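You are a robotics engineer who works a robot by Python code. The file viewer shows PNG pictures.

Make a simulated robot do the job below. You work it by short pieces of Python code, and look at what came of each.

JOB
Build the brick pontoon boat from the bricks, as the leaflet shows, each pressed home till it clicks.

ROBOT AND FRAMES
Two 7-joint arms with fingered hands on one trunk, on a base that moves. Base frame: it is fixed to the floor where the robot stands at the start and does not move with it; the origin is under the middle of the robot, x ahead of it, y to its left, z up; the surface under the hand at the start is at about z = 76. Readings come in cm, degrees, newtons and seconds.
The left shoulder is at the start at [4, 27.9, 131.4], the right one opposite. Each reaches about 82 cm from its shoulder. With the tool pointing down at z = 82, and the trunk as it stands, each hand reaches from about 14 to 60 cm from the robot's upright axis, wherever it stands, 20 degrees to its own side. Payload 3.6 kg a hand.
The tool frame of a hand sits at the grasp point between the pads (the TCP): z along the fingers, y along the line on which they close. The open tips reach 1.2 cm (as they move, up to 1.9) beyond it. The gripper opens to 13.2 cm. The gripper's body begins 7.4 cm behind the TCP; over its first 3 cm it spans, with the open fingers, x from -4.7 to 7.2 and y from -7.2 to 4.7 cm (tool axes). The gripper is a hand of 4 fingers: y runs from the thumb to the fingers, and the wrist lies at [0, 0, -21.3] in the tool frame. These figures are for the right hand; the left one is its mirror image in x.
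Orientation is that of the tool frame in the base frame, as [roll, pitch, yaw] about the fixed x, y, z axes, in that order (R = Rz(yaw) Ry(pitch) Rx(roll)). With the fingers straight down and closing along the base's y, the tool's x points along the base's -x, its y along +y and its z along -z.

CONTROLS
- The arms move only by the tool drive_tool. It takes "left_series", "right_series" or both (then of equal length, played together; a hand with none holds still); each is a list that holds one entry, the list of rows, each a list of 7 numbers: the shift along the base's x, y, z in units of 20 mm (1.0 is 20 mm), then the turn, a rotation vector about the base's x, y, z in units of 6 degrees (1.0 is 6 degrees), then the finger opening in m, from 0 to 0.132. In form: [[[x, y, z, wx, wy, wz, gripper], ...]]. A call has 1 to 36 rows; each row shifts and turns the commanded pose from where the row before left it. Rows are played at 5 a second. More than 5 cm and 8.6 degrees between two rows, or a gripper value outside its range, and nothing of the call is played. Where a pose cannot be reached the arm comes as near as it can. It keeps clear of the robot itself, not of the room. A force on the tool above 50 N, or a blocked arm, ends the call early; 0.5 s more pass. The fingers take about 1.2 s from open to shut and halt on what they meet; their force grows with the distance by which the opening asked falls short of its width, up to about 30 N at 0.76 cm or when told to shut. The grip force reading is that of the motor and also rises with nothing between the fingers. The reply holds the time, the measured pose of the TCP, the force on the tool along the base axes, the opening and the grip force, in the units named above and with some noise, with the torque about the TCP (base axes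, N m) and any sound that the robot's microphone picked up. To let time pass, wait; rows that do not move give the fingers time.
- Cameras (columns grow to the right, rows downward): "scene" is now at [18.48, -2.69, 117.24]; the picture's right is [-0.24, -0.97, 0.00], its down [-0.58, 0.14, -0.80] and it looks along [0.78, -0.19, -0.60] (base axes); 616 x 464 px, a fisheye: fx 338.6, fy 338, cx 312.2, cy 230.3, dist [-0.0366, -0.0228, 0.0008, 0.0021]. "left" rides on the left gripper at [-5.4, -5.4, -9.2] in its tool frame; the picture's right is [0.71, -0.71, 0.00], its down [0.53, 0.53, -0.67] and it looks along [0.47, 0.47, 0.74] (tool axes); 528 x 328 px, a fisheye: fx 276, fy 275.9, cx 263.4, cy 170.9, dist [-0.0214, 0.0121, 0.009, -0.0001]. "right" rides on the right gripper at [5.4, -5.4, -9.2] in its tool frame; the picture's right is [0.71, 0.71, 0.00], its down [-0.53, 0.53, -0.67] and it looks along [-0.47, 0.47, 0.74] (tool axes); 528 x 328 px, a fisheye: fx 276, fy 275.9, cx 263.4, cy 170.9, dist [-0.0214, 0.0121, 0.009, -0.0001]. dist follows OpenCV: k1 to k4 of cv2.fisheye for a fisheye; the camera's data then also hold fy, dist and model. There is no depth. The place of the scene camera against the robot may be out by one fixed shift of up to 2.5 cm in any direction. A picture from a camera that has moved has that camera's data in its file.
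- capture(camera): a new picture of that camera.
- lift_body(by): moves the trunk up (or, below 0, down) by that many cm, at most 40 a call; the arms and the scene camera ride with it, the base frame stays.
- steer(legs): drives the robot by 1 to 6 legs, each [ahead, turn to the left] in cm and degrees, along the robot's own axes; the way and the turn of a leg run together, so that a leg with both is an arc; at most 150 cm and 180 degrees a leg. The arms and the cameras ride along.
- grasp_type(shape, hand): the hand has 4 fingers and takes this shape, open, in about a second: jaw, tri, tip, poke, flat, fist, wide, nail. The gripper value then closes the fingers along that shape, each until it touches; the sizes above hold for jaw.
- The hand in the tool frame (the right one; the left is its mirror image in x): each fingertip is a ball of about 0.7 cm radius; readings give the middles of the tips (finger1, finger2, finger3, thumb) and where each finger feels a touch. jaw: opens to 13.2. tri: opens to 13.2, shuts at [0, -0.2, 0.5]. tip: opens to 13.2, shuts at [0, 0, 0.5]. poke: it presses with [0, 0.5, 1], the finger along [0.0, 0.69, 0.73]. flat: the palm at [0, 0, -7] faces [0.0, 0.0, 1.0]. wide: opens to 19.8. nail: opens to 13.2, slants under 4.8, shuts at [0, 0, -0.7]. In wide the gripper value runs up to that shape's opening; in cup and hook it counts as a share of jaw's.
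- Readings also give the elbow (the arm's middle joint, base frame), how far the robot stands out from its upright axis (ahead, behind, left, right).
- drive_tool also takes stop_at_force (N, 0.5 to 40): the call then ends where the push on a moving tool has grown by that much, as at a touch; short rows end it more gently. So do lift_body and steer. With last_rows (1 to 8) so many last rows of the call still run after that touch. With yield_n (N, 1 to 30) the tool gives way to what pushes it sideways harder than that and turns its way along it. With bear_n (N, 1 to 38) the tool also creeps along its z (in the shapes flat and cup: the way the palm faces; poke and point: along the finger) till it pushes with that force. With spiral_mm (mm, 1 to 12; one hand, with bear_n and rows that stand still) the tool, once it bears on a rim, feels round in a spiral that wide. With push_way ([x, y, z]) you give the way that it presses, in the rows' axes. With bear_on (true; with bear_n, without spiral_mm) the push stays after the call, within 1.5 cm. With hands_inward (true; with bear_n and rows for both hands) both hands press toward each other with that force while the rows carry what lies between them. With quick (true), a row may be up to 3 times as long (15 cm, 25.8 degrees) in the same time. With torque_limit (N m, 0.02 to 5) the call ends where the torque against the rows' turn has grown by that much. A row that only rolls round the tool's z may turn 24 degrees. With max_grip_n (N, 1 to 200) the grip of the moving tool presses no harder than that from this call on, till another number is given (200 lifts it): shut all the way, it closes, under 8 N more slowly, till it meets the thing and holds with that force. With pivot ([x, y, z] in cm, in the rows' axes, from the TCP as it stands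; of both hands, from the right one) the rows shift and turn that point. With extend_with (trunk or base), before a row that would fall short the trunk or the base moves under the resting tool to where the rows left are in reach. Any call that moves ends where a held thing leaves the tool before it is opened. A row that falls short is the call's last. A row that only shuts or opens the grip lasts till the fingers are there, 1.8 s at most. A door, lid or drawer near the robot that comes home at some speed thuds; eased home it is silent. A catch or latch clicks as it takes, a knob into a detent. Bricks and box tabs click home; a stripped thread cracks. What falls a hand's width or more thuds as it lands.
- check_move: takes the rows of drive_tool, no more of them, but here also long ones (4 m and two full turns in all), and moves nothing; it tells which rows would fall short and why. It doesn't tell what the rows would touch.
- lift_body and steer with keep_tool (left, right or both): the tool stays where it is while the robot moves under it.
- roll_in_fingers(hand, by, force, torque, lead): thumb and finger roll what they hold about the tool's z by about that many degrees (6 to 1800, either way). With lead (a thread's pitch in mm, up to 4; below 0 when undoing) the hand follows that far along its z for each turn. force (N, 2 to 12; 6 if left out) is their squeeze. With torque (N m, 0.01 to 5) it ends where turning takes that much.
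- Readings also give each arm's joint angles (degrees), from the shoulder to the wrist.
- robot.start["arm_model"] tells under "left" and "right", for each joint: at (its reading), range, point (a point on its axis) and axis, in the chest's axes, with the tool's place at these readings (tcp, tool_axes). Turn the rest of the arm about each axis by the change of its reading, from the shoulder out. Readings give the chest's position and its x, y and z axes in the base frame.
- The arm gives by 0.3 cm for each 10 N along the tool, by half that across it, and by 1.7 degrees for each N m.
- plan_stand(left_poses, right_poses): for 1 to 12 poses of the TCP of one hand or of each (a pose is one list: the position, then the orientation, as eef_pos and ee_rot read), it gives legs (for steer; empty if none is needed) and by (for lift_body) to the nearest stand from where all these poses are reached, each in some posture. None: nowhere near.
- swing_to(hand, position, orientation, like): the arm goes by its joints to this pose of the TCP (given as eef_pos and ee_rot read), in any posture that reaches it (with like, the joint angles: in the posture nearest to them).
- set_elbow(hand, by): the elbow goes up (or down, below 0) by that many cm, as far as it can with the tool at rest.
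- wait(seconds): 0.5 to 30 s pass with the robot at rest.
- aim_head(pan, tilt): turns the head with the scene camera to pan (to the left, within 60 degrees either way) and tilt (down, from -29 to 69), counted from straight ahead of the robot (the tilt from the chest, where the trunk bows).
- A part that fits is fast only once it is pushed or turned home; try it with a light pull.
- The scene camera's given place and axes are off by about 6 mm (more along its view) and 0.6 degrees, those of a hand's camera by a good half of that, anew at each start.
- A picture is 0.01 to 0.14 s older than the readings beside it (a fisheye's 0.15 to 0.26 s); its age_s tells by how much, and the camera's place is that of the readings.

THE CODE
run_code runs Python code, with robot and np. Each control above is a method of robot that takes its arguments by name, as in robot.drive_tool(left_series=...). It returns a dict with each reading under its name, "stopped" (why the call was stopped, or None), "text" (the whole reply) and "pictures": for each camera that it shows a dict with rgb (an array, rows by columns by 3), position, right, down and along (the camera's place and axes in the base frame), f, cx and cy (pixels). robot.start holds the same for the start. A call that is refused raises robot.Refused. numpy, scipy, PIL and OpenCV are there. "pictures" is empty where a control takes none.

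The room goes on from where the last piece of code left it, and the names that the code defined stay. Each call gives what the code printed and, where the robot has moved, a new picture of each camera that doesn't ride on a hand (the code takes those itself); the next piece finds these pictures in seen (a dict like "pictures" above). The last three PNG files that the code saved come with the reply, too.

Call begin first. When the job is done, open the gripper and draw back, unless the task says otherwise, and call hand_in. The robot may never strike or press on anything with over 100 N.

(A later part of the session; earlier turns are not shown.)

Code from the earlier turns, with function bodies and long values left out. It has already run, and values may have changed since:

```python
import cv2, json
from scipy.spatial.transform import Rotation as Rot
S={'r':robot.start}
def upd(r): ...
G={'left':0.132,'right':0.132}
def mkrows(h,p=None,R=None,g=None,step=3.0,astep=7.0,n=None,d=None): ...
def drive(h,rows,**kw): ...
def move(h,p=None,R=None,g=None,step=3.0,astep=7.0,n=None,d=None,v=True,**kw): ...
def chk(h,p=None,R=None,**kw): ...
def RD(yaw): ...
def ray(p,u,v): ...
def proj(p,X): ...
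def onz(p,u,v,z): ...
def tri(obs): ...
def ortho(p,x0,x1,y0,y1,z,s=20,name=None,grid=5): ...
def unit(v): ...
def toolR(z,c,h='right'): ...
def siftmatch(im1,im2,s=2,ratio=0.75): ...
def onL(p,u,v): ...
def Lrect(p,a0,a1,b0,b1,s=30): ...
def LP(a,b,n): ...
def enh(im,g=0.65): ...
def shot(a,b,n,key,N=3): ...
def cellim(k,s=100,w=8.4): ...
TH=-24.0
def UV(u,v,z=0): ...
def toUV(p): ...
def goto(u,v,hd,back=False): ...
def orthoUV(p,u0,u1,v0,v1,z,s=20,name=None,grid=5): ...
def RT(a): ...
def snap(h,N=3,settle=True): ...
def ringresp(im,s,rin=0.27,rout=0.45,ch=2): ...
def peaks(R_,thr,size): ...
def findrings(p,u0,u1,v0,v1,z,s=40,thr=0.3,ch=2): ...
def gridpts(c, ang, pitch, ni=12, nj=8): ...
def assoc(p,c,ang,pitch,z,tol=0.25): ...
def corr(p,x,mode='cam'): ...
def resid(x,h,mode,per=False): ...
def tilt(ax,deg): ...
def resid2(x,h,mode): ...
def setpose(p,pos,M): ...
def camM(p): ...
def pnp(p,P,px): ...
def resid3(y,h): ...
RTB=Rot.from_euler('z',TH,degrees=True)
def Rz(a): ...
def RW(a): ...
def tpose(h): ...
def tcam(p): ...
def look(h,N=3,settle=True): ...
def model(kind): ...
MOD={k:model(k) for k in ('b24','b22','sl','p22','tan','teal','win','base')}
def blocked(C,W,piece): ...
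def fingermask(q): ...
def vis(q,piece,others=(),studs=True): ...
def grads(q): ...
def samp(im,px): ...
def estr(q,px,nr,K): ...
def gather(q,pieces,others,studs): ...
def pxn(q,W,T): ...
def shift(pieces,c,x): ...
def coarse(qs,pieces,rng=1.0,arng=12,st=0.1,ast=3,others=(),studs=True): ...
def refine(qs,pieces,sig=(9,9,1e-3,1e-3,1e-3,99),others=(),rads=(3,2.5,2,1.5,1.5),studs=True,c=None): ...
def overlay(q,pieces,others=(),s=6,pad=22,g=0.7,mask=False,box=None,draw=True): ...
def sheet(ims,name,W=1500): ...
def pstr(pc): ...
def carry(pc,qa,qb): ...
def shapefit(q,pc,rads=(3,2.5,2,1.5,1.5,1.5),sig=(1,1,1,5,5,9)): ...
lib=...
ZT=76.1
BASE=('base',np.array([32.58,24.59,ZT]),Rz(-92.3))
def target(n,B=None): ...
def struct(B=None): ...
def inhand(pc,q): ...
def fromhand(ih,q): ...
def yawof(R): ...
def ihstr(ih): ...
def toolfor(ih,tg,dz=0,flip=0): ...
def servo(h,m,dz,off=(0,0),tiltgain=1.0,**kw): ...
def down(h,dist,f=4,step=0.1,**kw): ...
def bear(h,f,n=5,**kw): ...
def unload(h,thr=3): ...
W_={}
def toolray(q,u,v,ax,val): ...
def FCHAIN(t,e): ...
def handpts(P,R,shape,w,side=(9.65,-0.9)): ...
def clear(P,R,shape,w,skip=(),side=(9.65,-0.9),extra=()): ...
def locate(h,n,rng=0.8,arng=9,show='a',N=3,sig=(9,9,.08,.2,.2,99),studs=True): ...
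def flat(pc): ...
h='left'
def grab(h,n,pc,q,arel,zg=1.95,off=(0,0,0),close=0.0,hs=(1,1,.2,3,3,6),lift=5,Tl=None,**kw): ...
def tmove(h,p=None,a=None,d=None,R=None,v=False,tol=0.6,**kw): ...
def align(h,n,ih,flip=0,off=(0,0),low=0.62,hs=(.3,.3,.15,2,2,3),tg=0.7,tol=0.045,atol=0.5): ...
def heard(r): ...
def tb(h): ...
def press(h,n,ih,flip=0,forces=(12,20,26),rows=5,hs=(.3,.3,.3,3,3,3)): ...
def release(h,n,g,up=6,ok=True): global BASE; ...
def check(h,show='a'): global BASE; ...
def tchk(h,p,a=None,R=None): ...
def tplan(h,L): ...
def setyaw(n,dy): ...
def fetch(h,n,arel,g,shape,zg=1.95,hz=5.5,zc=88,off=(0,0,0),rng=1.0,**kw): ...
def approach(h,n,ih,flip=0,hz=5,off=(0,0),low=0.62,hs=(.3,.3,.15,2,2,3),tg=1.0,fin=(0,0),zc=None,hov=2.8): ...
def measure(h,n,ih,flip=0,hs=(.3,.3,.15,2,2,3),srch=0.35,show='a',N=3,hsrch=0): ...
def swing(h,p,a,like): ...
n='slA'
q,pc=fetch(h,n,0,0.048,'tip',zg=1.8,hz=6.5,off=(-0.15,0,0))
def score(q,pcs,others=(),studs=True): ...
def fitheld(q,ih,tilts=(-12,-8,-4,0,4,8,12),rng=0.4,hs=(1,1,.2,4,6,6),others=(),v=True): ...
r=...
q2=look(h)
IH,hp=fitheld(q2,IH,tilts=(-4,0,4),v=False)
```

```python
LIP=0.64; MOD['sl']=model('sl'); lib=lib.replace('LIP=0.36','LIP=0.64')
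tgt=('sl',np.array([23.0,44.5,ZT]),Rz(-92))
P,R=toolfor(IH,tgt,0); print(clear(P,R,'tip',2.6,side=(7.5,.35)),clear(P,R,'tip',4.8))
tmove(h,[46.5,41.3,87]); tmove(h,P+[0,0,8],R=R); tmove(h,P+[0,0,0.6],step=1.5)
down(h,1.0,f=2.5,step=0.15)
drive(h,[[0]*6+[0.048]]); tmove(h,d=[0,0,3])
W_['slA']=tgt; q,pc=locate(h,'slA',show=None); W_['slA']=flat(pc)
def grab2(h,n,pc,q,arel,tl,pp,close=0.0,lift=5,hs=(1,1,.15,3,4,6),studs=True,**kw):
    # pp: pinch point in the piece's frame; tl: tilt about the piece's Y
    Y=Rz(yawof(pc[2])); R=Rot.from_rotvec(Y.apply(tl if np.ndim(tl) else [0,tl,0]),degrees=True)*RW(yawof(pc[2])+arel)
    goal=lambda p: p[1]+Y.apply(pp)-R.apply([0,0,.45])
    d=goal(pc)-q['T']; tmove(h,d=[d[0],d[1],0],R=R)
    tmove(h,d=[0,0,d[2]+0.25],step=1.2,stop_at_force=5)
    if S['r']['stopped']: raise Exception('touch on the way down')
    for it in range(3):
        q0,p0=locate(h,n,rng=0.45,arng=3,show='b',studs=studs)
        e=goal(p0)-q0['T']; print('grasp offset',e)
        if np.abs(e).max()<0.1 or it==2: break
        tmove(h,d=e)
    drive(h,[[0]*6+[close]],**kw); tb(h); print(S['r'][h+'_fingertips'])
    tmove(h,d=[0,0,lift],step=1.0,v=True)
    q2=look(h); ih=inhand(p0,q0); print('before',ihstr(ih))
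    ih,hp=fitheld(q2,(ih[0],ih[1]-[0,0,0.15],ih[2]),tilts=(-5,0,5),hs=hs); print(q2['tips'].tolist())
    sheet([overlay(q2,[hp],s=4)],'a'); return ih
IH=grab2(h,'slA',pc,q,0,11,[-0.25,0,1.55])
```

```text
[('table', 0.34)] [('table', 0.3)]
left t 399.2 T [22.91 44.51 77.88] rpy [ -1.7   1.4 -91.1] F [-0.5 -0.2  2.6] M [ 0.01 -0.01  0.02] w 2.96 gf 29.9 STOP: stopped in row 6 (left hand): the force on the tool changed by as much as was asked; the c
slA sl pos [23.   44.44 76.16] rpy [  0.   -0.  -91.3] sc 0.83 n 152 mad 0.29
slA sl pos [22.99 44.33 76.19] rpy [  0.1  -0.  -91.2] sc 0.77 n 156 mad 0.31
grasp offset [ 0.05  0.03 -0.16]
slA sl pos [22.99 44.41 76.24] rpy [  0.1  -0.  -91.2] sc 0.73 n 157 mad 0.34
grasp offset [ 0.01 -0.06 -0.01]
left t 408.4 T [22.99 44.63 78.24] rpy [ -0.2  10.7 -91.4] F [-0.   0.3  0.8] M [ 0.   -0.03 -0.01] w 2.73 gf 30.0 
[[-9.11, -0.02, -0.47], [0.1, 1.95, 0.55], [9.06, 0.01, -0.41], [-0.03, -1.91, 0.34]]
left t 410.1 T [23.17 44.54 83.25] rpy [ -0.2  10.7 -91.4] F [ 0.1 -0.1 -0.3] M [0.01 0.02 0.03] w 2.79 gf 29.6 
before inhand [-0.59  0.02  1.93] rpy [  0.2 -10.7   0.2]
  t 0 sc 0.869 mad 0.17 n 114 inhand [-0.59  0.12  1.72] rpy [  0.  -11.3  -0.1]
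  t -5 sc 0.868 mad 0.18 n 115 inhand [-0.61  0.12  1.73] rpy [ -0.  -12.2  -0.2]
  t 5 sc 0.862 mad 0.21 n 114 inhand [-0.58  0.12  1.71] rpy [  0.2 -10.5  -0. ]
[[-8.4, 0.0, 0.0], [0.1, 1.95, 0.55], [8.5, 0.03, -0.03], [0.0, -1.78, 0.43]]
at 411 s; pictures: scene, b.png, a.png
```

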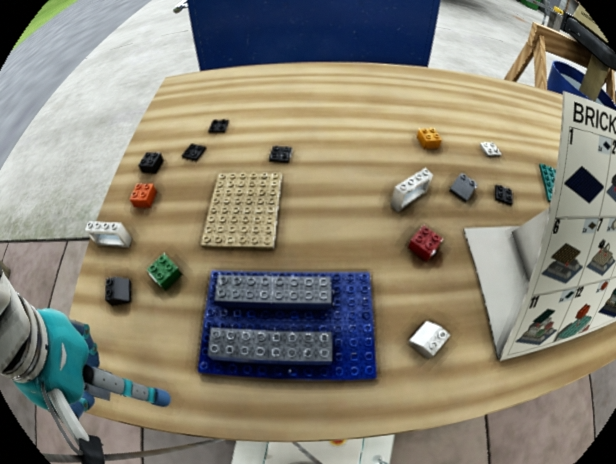

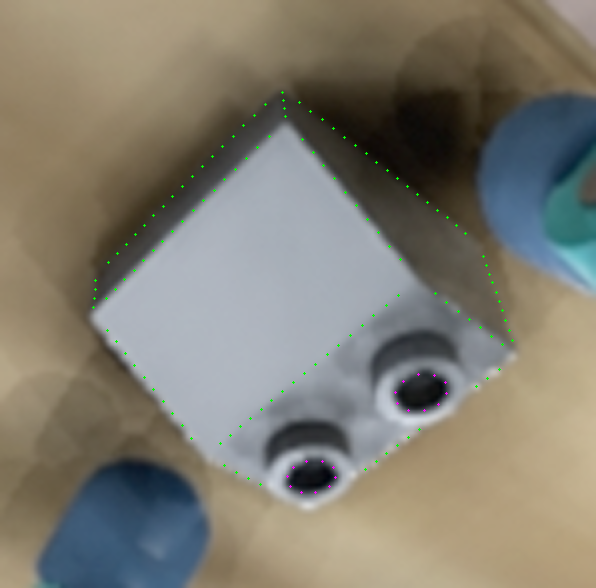

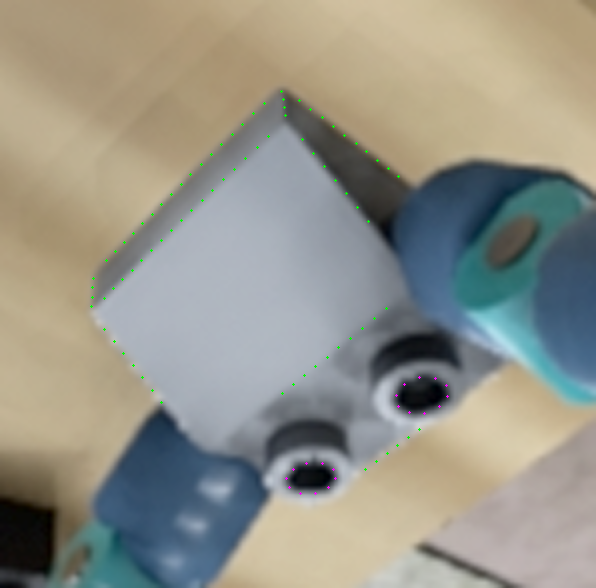

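```python
del W_['slA']
for nn in ('s1','s2'):
    P,R=toolfor(IH,target(nn),0); print(nn,clear(P,R,'tip',2.6,side=(7.5,.35)),clear(P,R,'tip',4.4))
HS=(.3,.3,.1,2,2,3)
m=approach(h,'s1',IH,off=(0.35,0),fin=(0.015,0),zc=87,hs=HS,tg=0.6); IH=m['ih']
down(h,0.7,f=2.5)
m=measure(h,'s1',IH,hs=HS); IH=m['ih']; print(S['r']['left_touch'] if 'left_touch' in S['r'] else None)
```

```text
s1 [('table', -0.09), ('BASE', 0.18, 'f3'), ('#g1', 0.32, 'f0'), ('#g3', -0.03, 'f0')] [('table', 0.71), ('BASE', 0.18, 'f1'), ('#g3', 1.05, 'f1')]
s2 [('table', -0.09), ('wsl', -0.13, 'f2'), ('BASE', 0.18, 'f3'), ('#g2', 0.32, 'f0'), ('#g4', -0.03, 'f0')] [('table', 0.71), ('wsl', -0.78, 'f2'), ('BASE', 0.18, 'f1'), ('#g4', 1.05, 'f1')]
err [0.48 0.09 2.6 ] rot [-0.7  0.3  0.4] | base [32.72 24.55 76.14] [  0.3  -0.5 -92.2] n 1209 0.37 | held 116 0.31 inhand [-0.63  0.03  1.68] rpy [ -0.3 -11.7   0.1]
err [0.34 0.07 2.76] rot [-0.3  0.3  0. ] | base [32.72 24.52 76.04] [  0.2  -0.5 -92.3] n 1224 0.33 | held 117 0.28 inhand [-0.65  0.01  1.68] rpy [ -0.4 -11.8   0.2]
err [0.37 0.01 0.77] rot [ 0.3 -0.1 -0.3] | base [32.83 24.55 76.23] [  0.2  -0.5 -92.2] n 1185 0.35 | held 117 0.20 inhand [-0.65  0.04  1.68] rpy [ -0.1 -11.7  -0.1]
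err [0.04 0.02 0.57] rot [ 2.7 -0.2 -0.7] | base [32.67 24.6  76.23] [  0.3  -0.4 -92.2] n 1164 0.36 | held 118 0.25 inhand [-0.63 -0.    1.67] rpy [  2.3 -11.7  -0.5]
err [-0.   -0.01  0.63] rot [ 1.9 -0.6 -0.1] | base [32.66 24.67 76.15] [  0.2  -0.5 -92.1] n 1169 0.38 | held 117 0.22 inhand [-0.64 -0.    1.66] rpy [  3.  -12.3  -0.9]
left t 422.2 T [35.66 18.45 78.9 ] rpy [ -0.7  11.2 -91.6] F [0.6 0.3 2.6] M [0.02 0.01 0.  ] w 2.85 gf 30.4 STOP: stopped in row 6 (left hand): the force on the tool changed by as much as was asked; the c
err [0.02 0.01 0.36] rot [ 1.7 -0.3 -0.3] | base [32.72 24.66 76.08] [  0.3  -0.5 -92.4] n 1189 0.36 | held 119 0.18 inhand [-0.65  0.01  1.65] rpy [  3.  -12.   -1.1]
[None, [-0.01, 1.57, 0.41], None, [-0.01, -1.57, 0.55]]
at 423 s; pictures: scene, a.png
```

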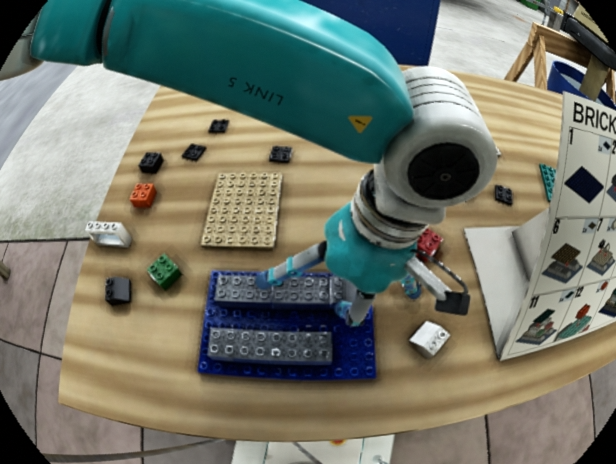

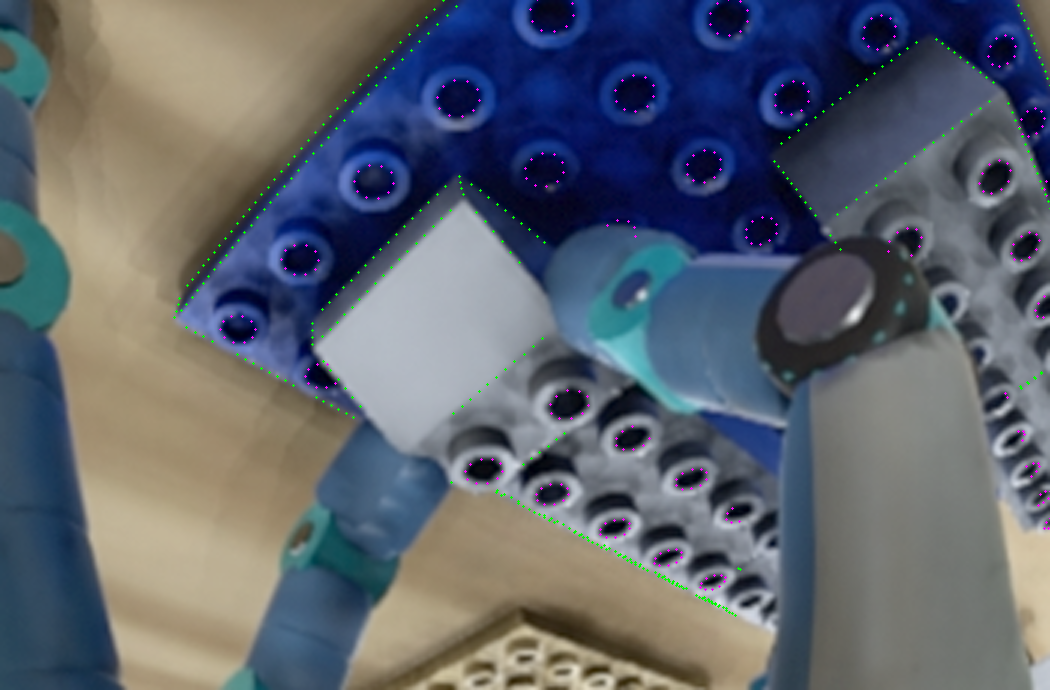

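```python
def bear(h,f,n=5,**kw):
    r=drive(h,[[0]*6+[G[h]]]*n,bear_n=f,**kw); tb(h); print('    touch',[None if t is None else 1 for t in (r.get(h+'_touch') or [])]); return r
ok,m=press(h,'s1',IH,forces=(10,15,20))
if ok: release(h,'s1',0.044)
```

```text
left t 423.8 T [35.57 18.52 78.75] rpy [ -0.7  11.2 -91.7] F [-0.4  1.9  9.6] M [ 0.01  0.04 -0.06] w 2.86 gf 29.8 
    touch [None, 1, None, 1]
left t 425.0 T [35.62 18.48 78.53] rpy [ -0.7  11.  -91.7] F [-1.7 -0.4 13.4] M [-0.01  0.07 -0.07] w 2.91 gf 30.0 
   > heard: click
    touch [None, 1, None, 1]
err [-0.02  0.08 -0.06] rot [ 1.3 -1.  -1. ] | base [32.67 24.7  76.21] [  0.4  -0.4 -92.4] n 1184 0.37 | held 113 0.22 inhand [-0.6   0.07  1.59] rpy [  2.8 -12.4  -1.9]
left t 428.7 T [35.7  18.7  78.65] rpy [ -0.8  11.1 -91.6] F [ 0.7 -0.6 -0.1] M [-0.03  0.02 -0.02] w 2.9 gf 29.9 
left t 430.2 T [35.68 18.69 78.66] rpy [ -0.8  11.1 -91.6] F [ 0.7 -0.3  1. ] M [-0.01 -0.   -0.04] w 4.44 gf 0.1 
base pos [32.66 24.76 76.15] rpy [  0.1  -0.6 -91.7] mad 0.33
BASE updated
at 432 s; pictures: scene, a.png
```

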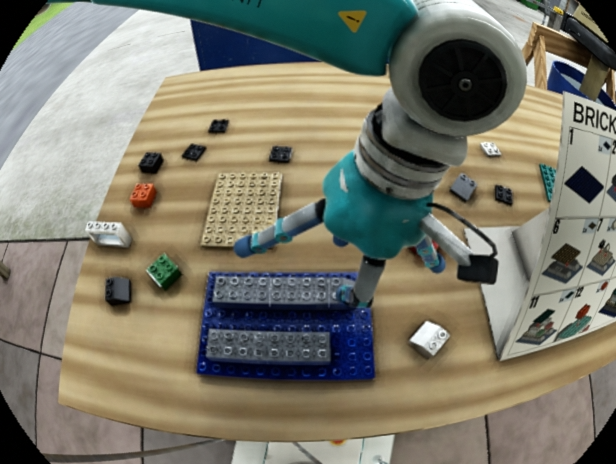

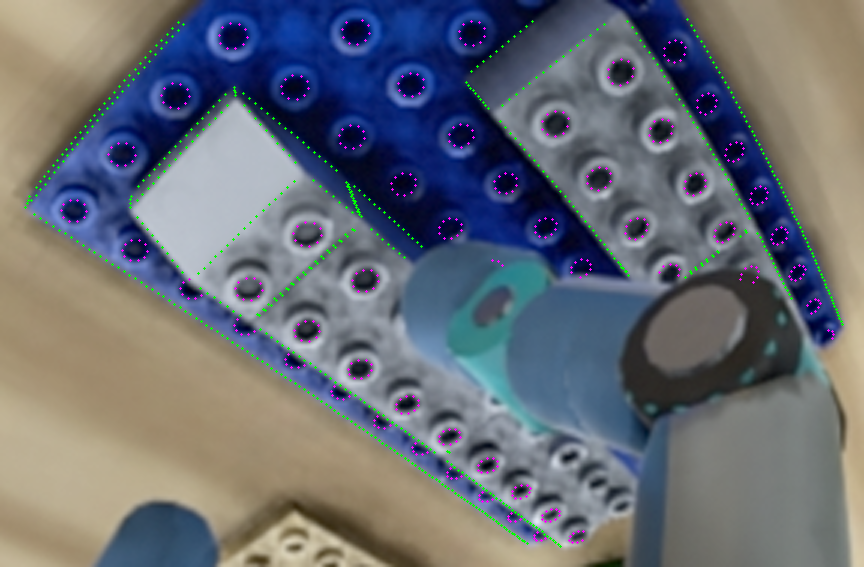

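```python
tmove(h,[38,24,92],a=-60); tmove(h,[40,52,100],a=0)
LB=np.array([25.55,0,76.1]); LT=np.array([40.7,0,101.7])
def leafdist(X):
    X=np.atleast_2d(X); poly=np.array([[25.4,76],[40.5,101.9],[41.3,101.4],[44.8,76]],np.float32)
    d2=np.array([max(0,-cv2.pointPolygonTest(poly,(float(x[0]),float(x[2])),True)) for x in X])
    dv=np.maximum(0,np.maximum(X[:,1]-0.5,-42.5-X[:,1])); return np.hypot(d2,dv)
def armclear(h,P=None,R=None,E=None,w=4.8,shape='tip',v=True):
    P0,R0=tpose(h); P=P0 if P is None else P; R=R0 if R is None else R
    E=RTB.inv().apply(S['r'][h+'_elbow']) if E is None else E
    Wr=P+R.apply([0,0,-21.3]); s=np.linspace(0,1,15)[:,None]; sx=1 if h=='right' else -1
    hp=handpts(P,R,shape,w)
    o={'fingers':(leafdist(np.array([a[0] for a in hp]))-1).min(),'palm':(leafdist(P+R.apply(np.array([0,0,-8])+s*[0,0,-8]))-5.2).min(),'wrist':leafdist(Wr)[0]-6.3,
       'cam':leafdist(P+R.apply([6*sx,-6,-10.3]))[0]-2.6,'fore':(leafdist(Wr+s*(E-Wr))-5.2).min()}
    if v: print('leaflet clearance',{k:round(float(x),1) for k,x in o.items()},'elbow',E)
    return min(o.values())
h='right'; n='wsl'; G[h]=0.132
print(S['r']['right_joint angles'])
tmove(h,[31,16,104],a=-75,g=0.048); armclear(h)
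tmove(h,[30,14,92],a=-138.4); armclear(h); print(S['r']['right_joint angles'])
armclear(h,W_[n][1]+[0,0,1.9],RW(-138.4),RTB.inv().apply(S['r']['right_elbow'])-[0,4,12])
print(clear(W_[n][1]+[0,0,1.9],RW(-138.4),'tip',4.8,skip=[n]),clear(W_[n][1]+[0,0,1.9],RW(-138.4),'tip',2.8,skip=[n],side=(7.5,.35)))
```

```text
[73.0, 73.4, -47.5, 120.3, 104.1, -103.4, -25.7]
leaflet clearance {'fingers': 8.7, 'palm': 15.6, 'wrist': 23.4, 'cam': 26.1, 'fore': 18.8} elbow [ 30.54 -12.77 123.76]
leaflet clearance {'fingers': 9.1, 'palm': 10.6, 'wrist': 14.3, 'cam': 21.1, 'fore': 11.9} elbow [ 25.51 -14.77 113.74]
[56.7, 23.9, -77.7, 113.8, 58.6, -91.8, 134.8]
leaflet clearance {'fingers': 3.4, 'palm': 3.4, 'wrist': 5.3, 'cam': 14.5, 'fore': 4.1} elbow [ 25.51 -18.77 101.74]
[('table', 0.68), ('BASE', 1.05, 'f0'), ('#s1', 0.58, 'f0')] [('table', 0.68), ('BASE', 0.75, 'f0')]
at 441 s; pictures: scene
```

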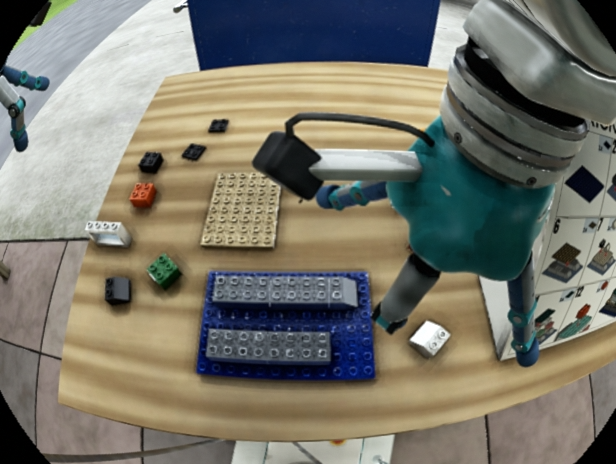

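```python
r=upd(robot.set_elbow(hand=h,by=8)); armclear(h)
tmove(h,W_[n][1]+[0,0,10],a=-138.4); armclear(h)
tmove(h,W_[n][1]+[0,0,6],a=-138.4); armclear(h)
q,pc=locate(h,n,show='b'); W_[n]=flat(pc)
```

```text
leaflet clearance {'fingers': 9.2, 'palm': 10.6, 'wrist': 14.3, 'cam': 21.2, 'fore': 13.1} elbow [ 29.46 -13.66 121.66]
leaflet clearance {'fingers': 3.6, 'palm': 4.8, 'wrist': 8.4, 'cam': 15.4, 'fore': 8.8} elbow [ 26.96 -17.32 119.03]
leaflet clearance {'fingers': 3.6, 'palm': 3.9, 'wrist': 6.9, 'cam': 14.8, 'fore': 7.3} elbow [ 26.41 -16.62 116.98]
wsl sl pos [29.71  8.85 76.12] rpy [-0.  -0.  42.1] sc 0.87 n 139 mad 0.23
at 445 s; pictures: scene, b.png
```

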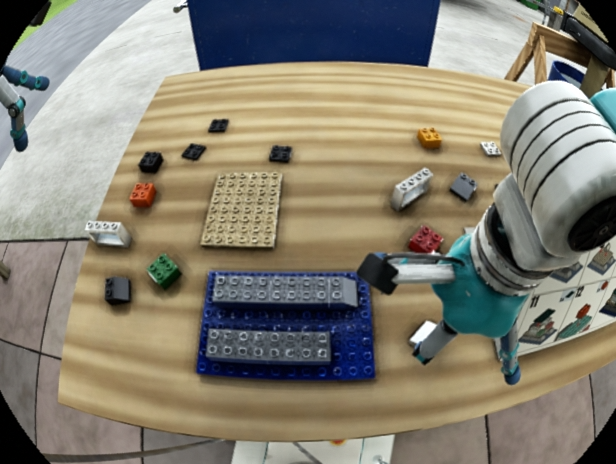

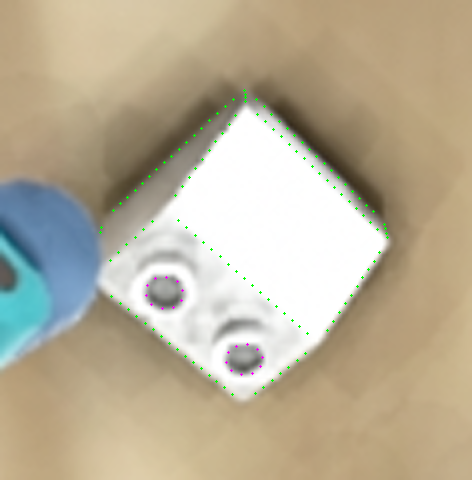

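```python
IH=grab2(h,n,pc,q,-180,0,[-0.2,0,1.45]); armclear(h)
tgt=('sl',np.array([47.0,18.3,ZT]),Rz(42)); del W_['wsl']
P,R=toolfor(IH,tgt,0); print(clear(P,R,'tip',2.6,side=(7.5,.35)),clear(P,R,'tip',4.8))
tchk(h,P,R=R)
```

```text
wsl sl pos [29.72  8.99 76.09] rpy [-0. -0. 42.] sc 0.91 n 170 mad 0.20
grasp offset [-0.19 -0.05 -0.35]
wsl sl pos [29.74  8.97 76.18] rpy [-0.  -0.  41.9] sc 0.91 n 171 mad 0.21
grasp offset [-0.05 -0.06 -0.  ]
right t 449.9 T [29.67  8.87 78.09] rpy [   0.    -0.1 -137.8] F [0.6 0.6 1. ] M [ 0.01 -0.01  0.  ] w 2.64 gf 29.6 
[[8.96, 0.08, -0.36], [0.0, 2.09, 0.53], [-9.06, 0.02, -0.42], [-0.05, -1.8, 0.32]]
right t 451.6 T [29.64  8.7  82.89] rpy [   0.    -0.1 -137.8] F [-1.1  0.6  0.2] M [-0.01  0.01  0.  ] w 2.7 gf 29.4 
before inhand [0.12 0.   1.9 ] rpy [  0.1  -0.1 179.8]
  t -5 sc 0.814 mad 0.25 n 122 inhand [0.11 0.14 1.75] rpy [   0.9   -0.1 -179.5]
  t 0 sc 0.810 mad 0.24 n 119 inhand [0.12 0.14 1.76] rpy [   1.    -0.6 -179.5]
  t 5 sc 0.807 mad 0.21 n 119 inhand [0.12 0.14 1.77] rpy [   1.2   -1.  -179.5]
[[8.42, -0.12, 0.0], [0.0, 2.09, 0.53], [-7.67, -0.02, 0.47], [-0.05, -1.8, 0.32]]
leaflet clearance {'fingers': 3.3, 'palm': 3.8, 'wrist': 7.0, 'cam': 14.7, 'fore': 7.5} elbow [ 26.53 -16.84 117.23]
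[('table', 0.5)] [('table', 0.49)]
right [46.8 18.4 77.9] right hand would fall short: row 6 (row 6: the arm would meet the robot's body; short by 0.4 cm and 0.0 degrees; the last pose is in reach with the trunk moved by -10.0 cm; with extend_with the robot looks for a place from which the rows are in reach)
at 452 s; pictures: scene, b.png, a.png
```

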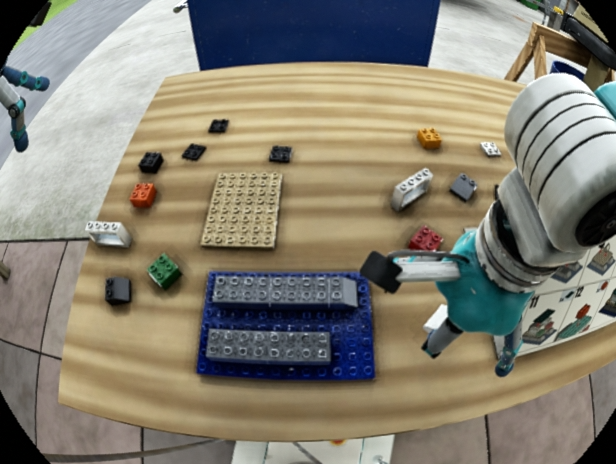

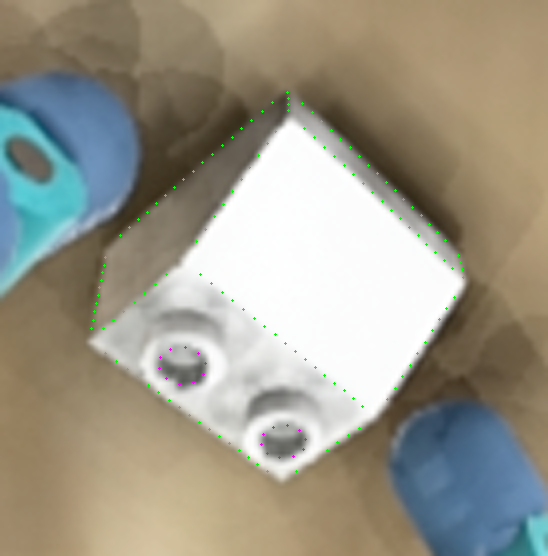

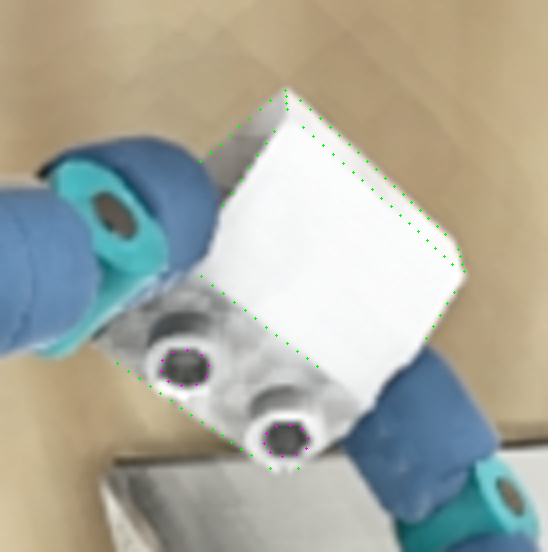

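```python
tmove(h,[30,13,90]); tmove(h,[38,8,108],a=-100); armclear(h)
tmove('left',[40,52,108],a=0)
legs=goto(3.5,10,TH+30)
r=upd(robot.steer(legs=legs)); print(r['stopped'],r['robot x, y, heading'],toUV(r['robot x, y, heading'][:2])); tb('left'); tb('right')
upd(robot.aim_head(pan=-30,tilt=55))
tchk(h,P,R=R)
```

```text
leaflet clearance {'fingers': 7.3, 'palm': 11.0, 'wrist': 22.3, 'cam': 20.5, 'fore': 23.3} elbow [ 28.08 -18.82 133.61]
[[0, -76.36256916281403], [14.726131068301871, 0], [0, 118.16256916281401]]
stopped in leg 1: the robot was blocked (base on something outside, left, 0.03 m up); the commanded pose is now the measured one [16.65, 20.36, -93.8] [ 6.93 25.37]
left t 462.4 T [ 50.     8.67 107.83] rpy [  0.4   0.2 -57.7] F [-0.7  0.3  0.8] M [-0.01  0.02  0.02] w 4.44 gf 0.1 STOP: stopped in leg 1: the robot was blocked (base on something outside, left, 0.03 m up); the 
   > stops so far: 1
right t 462.4 T [ 11.55 -13.3  108.1 ] rpy [  -0.2   -0.1 -158.3] F [-0.8  0.1  0.2] M [ 0.01 -0.01  0.  ] w 2.75 gf 30.0 STOP: stopped in leg 1: the robot was blocked (base on something outside, left, 0.03 m up); the 
   > stops so far: 1
right [46.8 18.4 77.9] right hand would fall short: row 8, 9, 10, 11, 12, 13, 14, 15 (row 8: the arm would meet the robot's body; short by 1.8 cm and 1.0 degrees; no clear posture reaches the last pose from here; with extend_with the robot looks for a place from which the rows are in reach)
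at 464 s; pictures: scene
```

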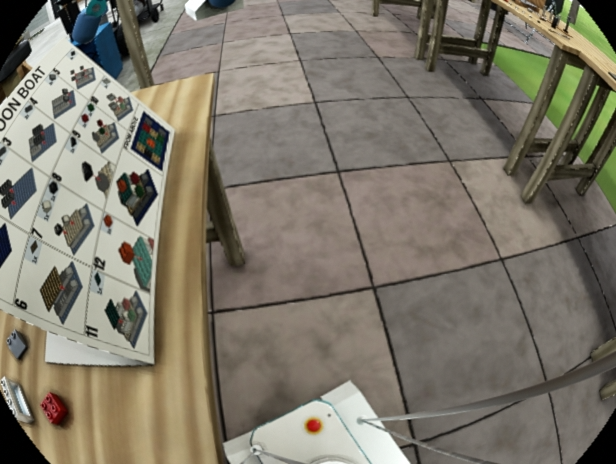

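```python
r=upd(robot.steer(legs=[[0,50],[-22,0]])); print(r['stopped'],r['robot x, y, heading'],toUV(r['robot x, y, heading'][:2])); tb('left'); tb('right')
upd(robot.aim_head(pan=18,tilt=50))
qs=look('scene',3)
def scenefix(qs,rng=2.5):
    st,_=coarse([qs],struct(),rng=rng,arng=0,st=.12,studs=False); st,inf=refine([qs],st,sig=(1,1,1,.5,.5,2),rads=(3,2,2,1.5,1.5)); print(pstr(st[0]),inf['mad'])
    D=BASE[2]*st[0][2].inv(); return setpose(qs,BASE[1]+D.apply(qs['position']-st[0][1]),D.as_matrix()@camM(qs))
qs=scenefix(qs)
sheet([overlay(qs,list(W_.values())+struct(),s=4,pad=6)],'a',W=2000)
```

```text
None [-0.08, 33.5, -44.1] [-13.7   30.57]
left t 468.4 T [ 26.74  52.4  107.78] rpy [ 0.4  0.3 -8.4] F [ 0.7  0.7 -0.6] M [-0.    0.01  0.01] w 4.44 gf 0.0 
   > stops so far: 1
right t 468.4 T [ 18.4    9.   108.09] rpy [  -0.3   -0.1 -108.6] F [ 0.5 -1.   0.1] M [-0.02  0.    0.  ] w 2.75 gf 29.6 
   > stops so far: 1
base pos [31.5  25.43 76.63] rpy [  0.3   0.  -91.8] 0.4396036623840418
at 470 s; pictures: scene, a.png
```

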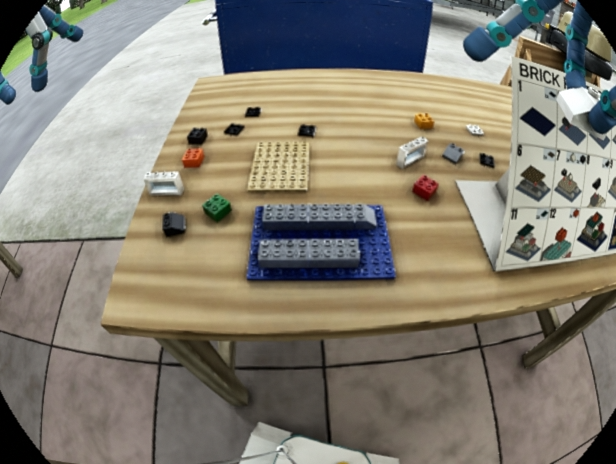

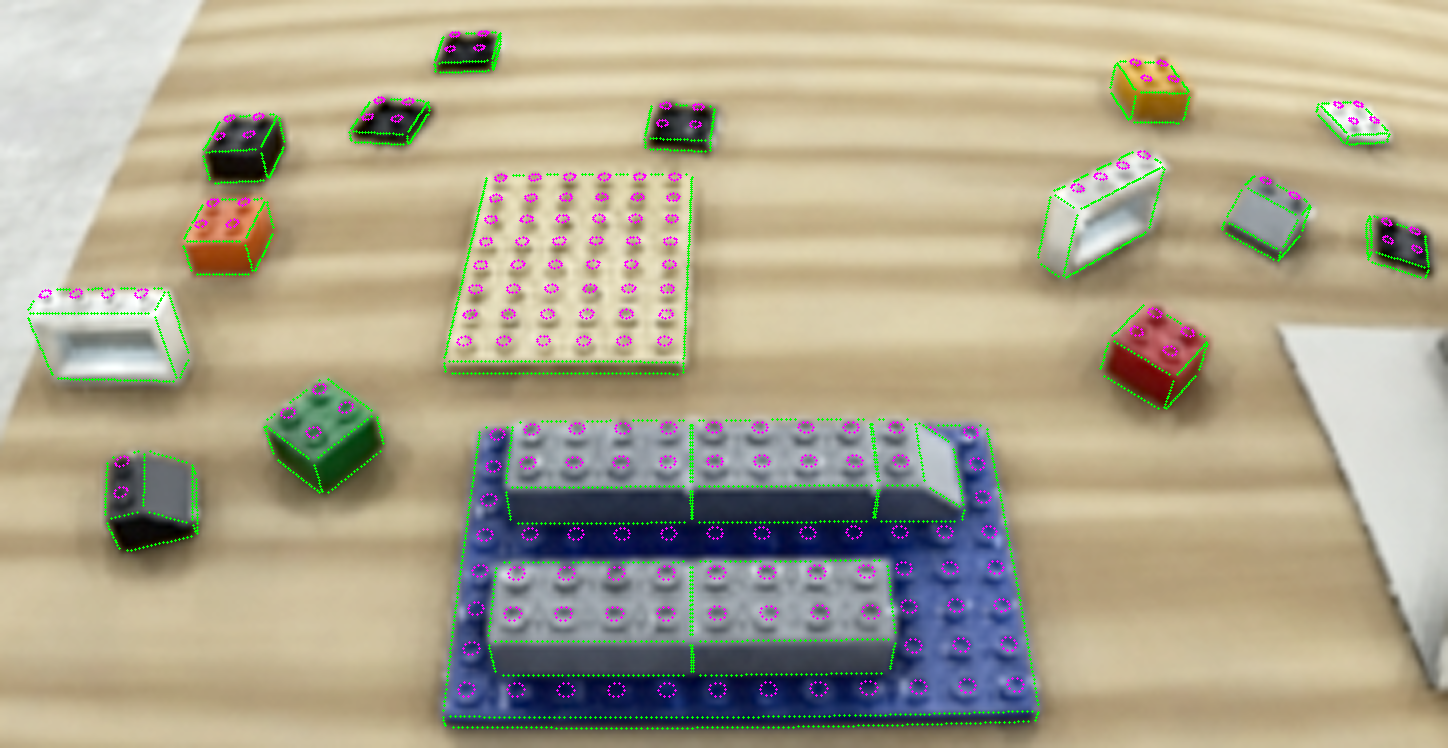

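```python
def basecheck(legs):
    x,y,hd=S['r']['robot x, y, heading']; p=toUV([x,y]); hd-=TH; worst=99; wc=99
    for D,A in legs:
        N=40
        for i in range(N):
            hd+=A/N; c,s=np.cos(np.radians(hd)),np.sin(np.radians(hd)); p=p+D/N*np.array([c,s])
            for L in ([23.7,49],[25.3,-58.5]):
                d=np.array(L)-p; a=d@[c,s]; l=d@[-s,c]; worst=min(worst,np.hypot(max(0,a-22.5,-27-a),max(0,abs(l)-22))-3.2)
            wc=min(wc,18.3-p[0]-9)
    print('end',np.round(p,1),round(hd,1),'leg clearance %.1f column clearance %.1f'%(worst,wc)); return worst,wc
def go(legs,minc=4):
    w,c=basecheck(legs)
    if w<minc or c<3: raise Exception('too near')
    r=upd(robot.steer(legs=legs)); print(r['stopped'],np.round(toUV(r['robot x, y, heading'][:2]),1),round(r['robot x, y, heading'][2]-TH,1)); tb('left'); tb('right')
def tb(h):
    r=S['r'];P,R=tpose(h); e=(R*RW(0).inv()).as_euler('xyz',degrees=True)
    print(h,'t',r['time_s'],'T',P,'rpy',np.round(e,1),'F',np.round(RTB.inv().apply(r[h+'_contact_force']),1),'M',np.round(RTB.inv().apply(r[h+'_moment']),2),'w',r[h+'_grip_width'],'gf',r[h+'_finger_force'],'STOP: %s'%r['stopped'][:100] if r['stopped'] else '')
    std=('time_s','left_','right_','trunk travel','robot x','stands out','chest ','head pan','left joints allow','right joints allow','stopped in','stops so far')
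    for l in r['text'].split('\n'):
        if l and not l.startswith(std): print('   >',l)
go(goto(2,9,TH+30))
upd(robot.aim_head(pan=-25,tilt=55))
tchk(h,P,R=R)
```

```text
[[0, -33.82873927542593], [26.67131338454962, 0], [0, 83.92873927542593]]
end [2. 9.] 30.0 leg clearance 7.2 column clearance 7.3
None [4. 5.] 30.5
left t 478.0 T [ 12.43  50.37 107.64] rpy [ 0.4  0.3 42.6] F [ 0.8  0.1 -0.6] M [-0.01 -0.01 -0.01] w 4.44 gf 0.1 
right t 478.0 T [ 41.03  16.44 107.86] rpy [ -0.4   0.  -57.7] F [0.7 0.4 0.9] M [0.01 0.   0.01] w 2.73 gf 29.7 
right [46.8 18.4 77.9] every row is in reach
at 480 s; pictures: scene
```

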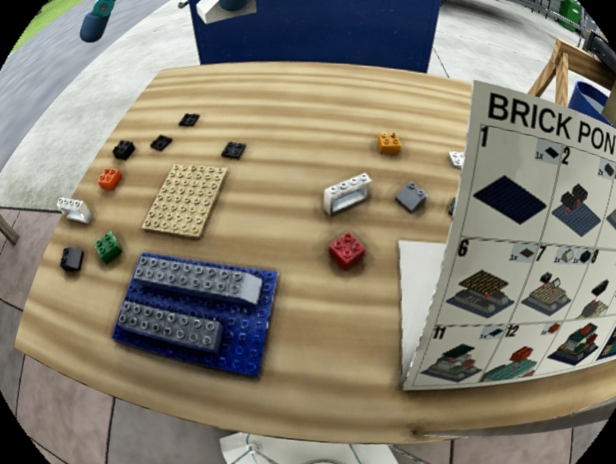

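```python
def putdown(h,n,ih,tgt,g=0.048,zc=88,up=5):
    P,R=toolfor(ih,tgt,0); P0,_=tpose(h)
    if P0[2]<zc-.5: tmove(h,[P0[0],P0[1],zc])
    tmove(h,[P[0],P[1],zc],R=R); tmove(h,P+[0,0,0.7],step=1.5)
    r=down(h,1.2,f=2.5,step=0.15)
    drive(h,[[0]*6+[g]]); tmove(h,d=[0,0,up],step=1.5)
    W_[n]=tgt; q,pc=locate(h,n,show=None); W_[n]=flat(pc); return q,pc
tmove(h,[45,18,96],a=-110); armclear(h)
putdown(h,'wsl',IH,tgt); armclear(h)
n='slB'
tmove(h,[48,16,94],a=-60); tmove(h,[52,10,96],a=60); tmove(h,[53,3,94],a=135.8); armclear(h); print(S['r']['right_joint angles'])
print(clear(W_[n][1]+[0,0,1.9],RW(135.8),'tip',4.8,skip=[n]),clear(W_[n][1]+[0,0,1.9],RW(135.8),'tip',2.8,skip=[n],side=(7.5,.35)))
```

```text
leaflet clearance {'fingers': 7.5, 'palm': 13.0, 'wrist': 17.6, 'cam': 23.1, 'fore': 16.2} elbow [ 51.54  -8.7  126.15]
right t 486.7 T [46.92 18.55 77.72] rpy [   1.     0.2 -138.4] F [-1.2 -0.4  3.1] M [-0.03  0.01 -0.02] w 2.72 gf 29.9 STOP: stopped in row 7 (right hand): the force on the tool changed by as much as was asked; the commanded 
wsl sl pos [46.98 18.58 76.11] rpy [-0.  0. 42.] sc 0.83 n 133 mad 0.19
leaflet clearance {'fingers': 10.7, 'palm': 13.4, 'wrist': 13.0, 'cam': 24.5, 'fore': 7.1} elbow [ 48.02  -7.29 117.54]
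leaflet clearance {'fingers': 6.2, 'palm': 6.4, 'wrist': 11.8, 'cam': 17.7, 'fore': 12.9} elbow [ 52.3  -21.75 130.01]
[76.4, 59.9, -98.8, 107.9, 81.9, -60.3, -129.7]
[('table', 0.68)] [('table', 0.68)]
at 499 s; pictures: scene
```

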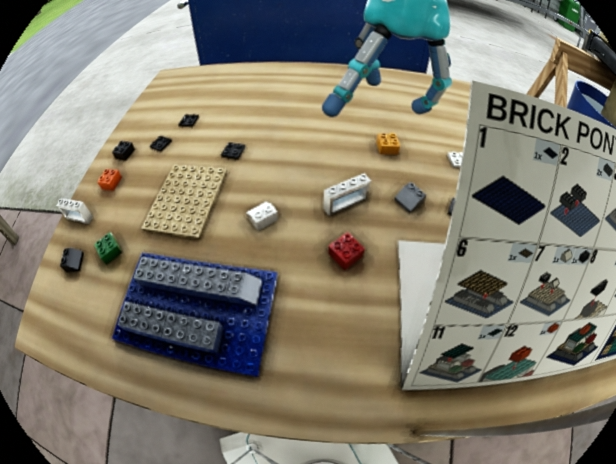

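```python
def safemove(h,p,a=None,R=None,minc=2.0,step=4.0,g=None):
    P0,R0=tpose(h); R=RW(a) if a is not None else (R if R is not None else R0); p=np.array(p,float)
    rv=(R*R0.inv()).as_rotvec(); n=int(max(1,np.ceil(np.linalg.norm(p-P0)/step),np.ceil(np.degrees(np.linalg.norm(rv))/25))); c=99
    for i in range(1,n+1):
        Pi=P0+(p-P0)*i/n; Ri=Rot.from_rotvec(rv*i/n)*R0
        E=RTB.inv().apply(S['r'][h+'_elbow'])+(Pi-tpose(h)[0]); c=armclear(h,Pi,Ri,E,v=False)
        if c<minc: armclear(h,Pi,Ri,E); raise Exception('too near the leaflet')
        tmove(h,Pi,R=Ri,g=g)
    armclear(h)
safemove(h,W_[n][1]+[0,0,6.5],a=135.8)
q,pc=locate(h,n,show='b'); W_[n]=flat(pc)
for t in (0,11):
    Y=pc[2]; R=Rot.from_rotvec(Y.apply([0,t,0]),degrees=True)*RW(yawof(Y)); P=pc[1]+Y.apply([-0.25,0,1.55])-R.apply([0,0,.45])
    armclear(h,P,R,RTB.inv().apply(S['r'][h+'_elbow'])-[0,0,3]); print(clear(P,R,'tip',4.8,skip=[n]),clear(P,R,'tip',2.8,skip=[n],side=(8.4,0)))
```

```text
leaflet clearance {'fingers': 3.3, 'palm': 3.9, 'wrist': 4.7, 'cam': 15.3, 'fore': 5.8} elbow [ 51.32 -23.12 123.37]
slB sl pos [51.97 -1.89 76.09] rpy [  0.   -0.1 134.1] sc 0.66 n 164 mad 0.25
leaflet clearance {'fingers': 3.0, 'palm': 3.5, 'wrist': 4.2, 'cam': 14.8, 'fore': 5.3} elbow [ 51.35 -23.5  120.51]
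[('table', 0.77)] [('table', 0.77)]
leaflet clearance {'fingers': 2.8, 'palm': 2.3, 'wrist': 1.3, 'cam': 13.4, 'fore': 2.4} elbow [ 51.35 -23.5  120.51]
[('table', 0.3)] [('table', -0.34)]
at 503 s; pictures: scene, b.png
```

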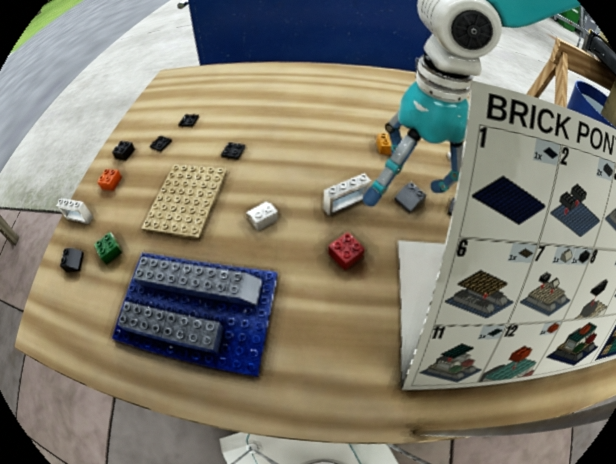

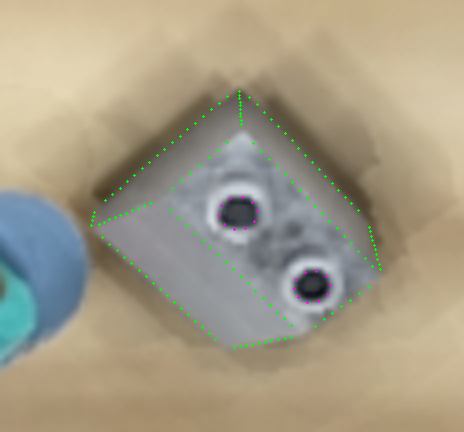

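```python
IH=grab2(h,n,pc,q,0,0,[-0.2,0,1.45],lift=7); armclear(h); del W_[n]
tgt=('sl',np.array([57.5,14.5,ZT]),Rz(135)); P,R=toolfor(IH,tgt,0)
print(clear(P,R,'tip',2.6,side=(7.5,.35)),clear(P,R,'tip',4.8))
safemove(h,[54,4,88])
if tchk(h,P,R=R):
    q,pc=putdown(h,n,IH,tgt,up=6)
    tmove(h,[57.5,14.5,85],a=45); tmove(h,[57.5,14.5,83],a=-45); armclear(h)
    q,pc=locate(h,n,show=None); W_[n]=flat(pc)
    IH=grab2(h,n,pc,q,-180,11,[-0.25,0,1.6]); del W_[n]
```

```text
slB sl pos [51.97 -1.95 76.17] rpy [  0.   -0.1 133.8] sc 0.70 n 165 mad 0.31
grasp offset [-0.05 -0.05 -0.34]
slB sl pos [51.94 -1.85 76.09] rpy [  0.   -0.  134.2] sc 0.70 n 167 mad 0.27
grasp offset [0.09 0.02 0.17]
slB sl pos [51.92 -1.88 76.13] rpy [  0.   -0.1 133.9] sc 0.69 n 166 mad 0.30
grasp offset [-0.12 -0.04 -0.02]
right t 510.1 T [52.17 -2.   78.04] rpy [ -0.1   0.3 133.8] F [-0.5 -0.3  0.3] M [-0.02  0.   -0.01] w 2.87 gf 30.2 
[[8.65, 0.04, -0.35], [-0.01, 2.01, 0.37], [-8.48, 0.0, -0.04], [-0.03, -1.83, 0.45]]
right t 512.1 T [51.91 -2.19 85.16] rpy [  0.2  -0.2 133.9] F [ 0.6 -0.1 -0.2] M [-0.01  0.01  0.  ] w 2.87 gf 30.2 
before inhand [-0.26  0.11  1.91] rpy [ 0.  -0.2  0.1]
  t 5 sc 0.774 mad 0.17 n 114 inhand [-0.2   0.13  1.77] rpy [ 0.1 -0.2  0. ]
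  t 0 sc 0.772 mad 0.15 n 114 inhand [-0.21  0.13  1.77] rpy [-0.  -0.3  0. ]
  t -5 sc 0.770 mad 0.15 n 113 inhand [-0.21  0.13  1.77] rpy [-0.2 -0.4  0.1]
[[7.53, -0.02, 0.38], [-0.01, 2.01, 0.37], [-7.77, 0.04, 0.32], [-0.03, -1.83, 0.45]]
leaflet clearance {'fingers': 3.4, 'palm': 4.3, 'wrist': 5.6, 'cam': 15.6, 'fore': 6.7} elbow [ 51.49 -23.99 125.42]
[('table', 0.55)] [('table', 0.55)]
leaflet clearance {'fingers': 6.5, 'palm': 7.2, 'wrist': 9.2, 'cam': 18.2, 'fore': 10.3} elbow [ 52.42 -19.45 126.08]
right [57.7 14.5 77.9] every row is in reach
right t 519.5 T [57.87 14.7  77.87] rpy [ -0.2   0.5 135.2] F [-1.   0.9  1.7] M [-0.06  0.04 -0.03] w 2.87 gf 30.2 STOP: stopped in row 8 (right hand): the force on the tool changed by as much as was asked; the commanded 
slB sl pos [57.54 14.58 76.06] rpy [  0.   -0.  135.4] sc 0.71 n 175 mad 0.28
leaflet clearance {'fingers': 13.7, 'palm': 15.1, 'wrist': 15.3, 'cam': 12.9, 'fore': 10.5} elbow [ 49.27  -9.48 118.51]
slB sl pos [57.57 14.6  76.09] rpy [  0.    0.  135.4] sc 0.76 n 132 mad 0.15
slB sl pos [57.62 14.64 76.12] rpy [ -0.    0.  135.4] sc 0.73 n 155 mad 0.30
grasp offset [ 0.03  0.08 -0.33]
slB sl pos [57.65 14.66 76.08] rpy [ -0.    0.  135.4] sc 0.71 n 152 mad 0.24
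grasp offset [0.02 0.04 0.09]
right t 535.6 T [57.75 14.51 78.06] rpy [ -0.  -10.8 -44.7] F [-0.   0.8  1.1] M [ 0.06  0.06 -0.03] w 2.67 gf 30.1 
[[8.7, 0.02, -0.21], [0.01, 2.07, 0.5], [-8.72, 0.0, -0.27], [0.05, -1.74, 0.37]]
right t 537.2 T [57.69 14.49 83.16] rpy [ -0.  -10.9 -44.8] F [0.5 0.2 0. ] M [-0.01 -0.01  0.01] w 2.67 gf 30.0 
before inhand [0.55 0.04 1.89] rpy [   0.   -10.9 -179.8]
  t 5 sc 0.815 mad 0.16 n 116 inhand [0.52 0.24 1.82] rpy [   0.8  -12.1 -179.4]
  t 0 sc 0.814 mad 0.17 n 117 inhand [0.51 0.24 1.82] rpy [   0.8  -11.4 -179.5]
  t -5 sc 0.811 mad 0.20 n 119 inhand [0.49 0.24 1.81] rpy [   0.7  -10.6 -179.6]
[[8.36, -0.04, 0.05], [0.01, 2.07, 0.5], [-8.39, -0.01, -0.1], [0.05, -1.74, 0.37]]
at 538 s; pictures: scene, b.png, a.png
```

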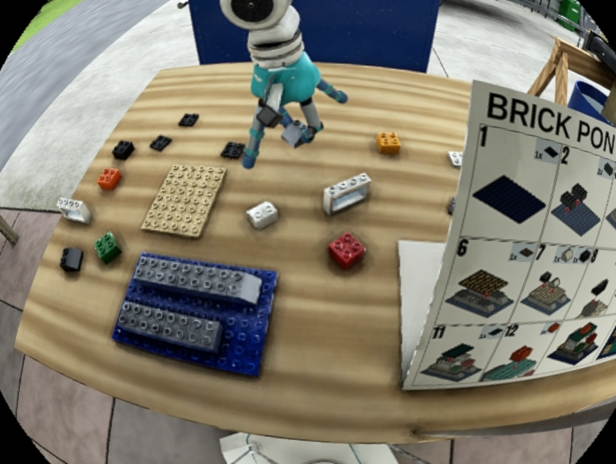

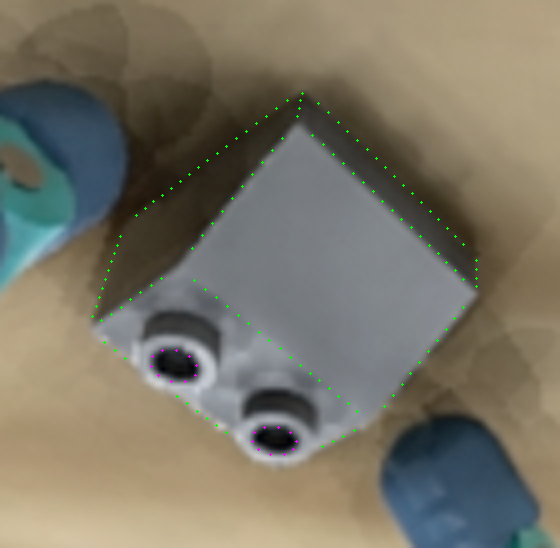

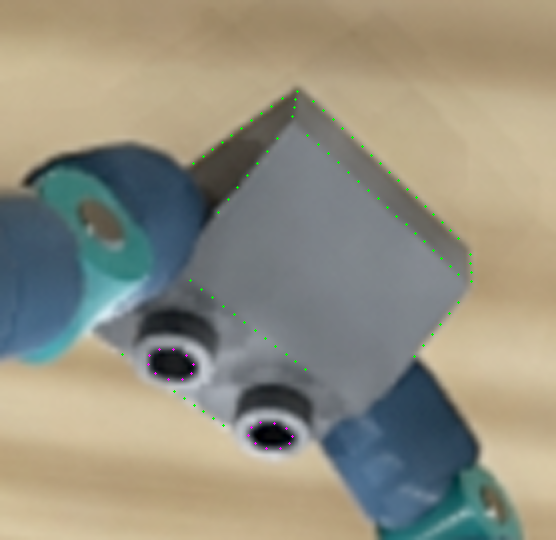

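```python
P,R=toolfor(IH,target('s2'),0); print(clear(P,R,'tip',2.6,side=(7.5,.35)),clear(P,R,'tip',4.4))
tmove(h,d=[0,0,5])
safemove(h,[45,18,89],R=Rz(-66)*R,step=8); safemove(h,P+[0.0,-0.35,6],R=R,step=6); print(S['r']['right_joint angles'])
tchk(h,P,R=R)
armclear(h,P,R,RTB.inv().apply(S['r'][h+'_elbow'])-[0,0,6])
```

```text
[('table', -0.12), ('BASE', 0.23, 'f3'), ('#g2', 0.46, 'f2'), ('#g4', 0.06, 'f2')] [('table', 0.65), ('BASE', 0.31, 'f1'), ('#g4', 1.02, 'f1'), ('#s1', 0.61, 'f3')]
leaflet clearance {'fingers': 11.9, 'palm': 11.2, 'wrist': 11.3, 'cam': 6.3, 'fore': 10.4} elbow [ 50.34  -6.89 124.88]
leaflet clearance {'fingers': 7.2, 'palm': 11.4, 'wrist': 10.9, 'cam': 7.0, 'fore': 8.2} elbow [ 47.31  -1.07 122.82]
[79.9, 17.7, -113.5, 107.4, 51.6, -49.0, -23.8]
right [29.5 18.6 78.6] every row is in reach
leaflet clearance {'fingers': 7.5, 'palm': 10.5, 'wrist': 9.5, 'cam': 7.2, 'fore': 3.7} elbow [ 47.31  -1.07 116.82]
at 546 s; pictures: scene
```

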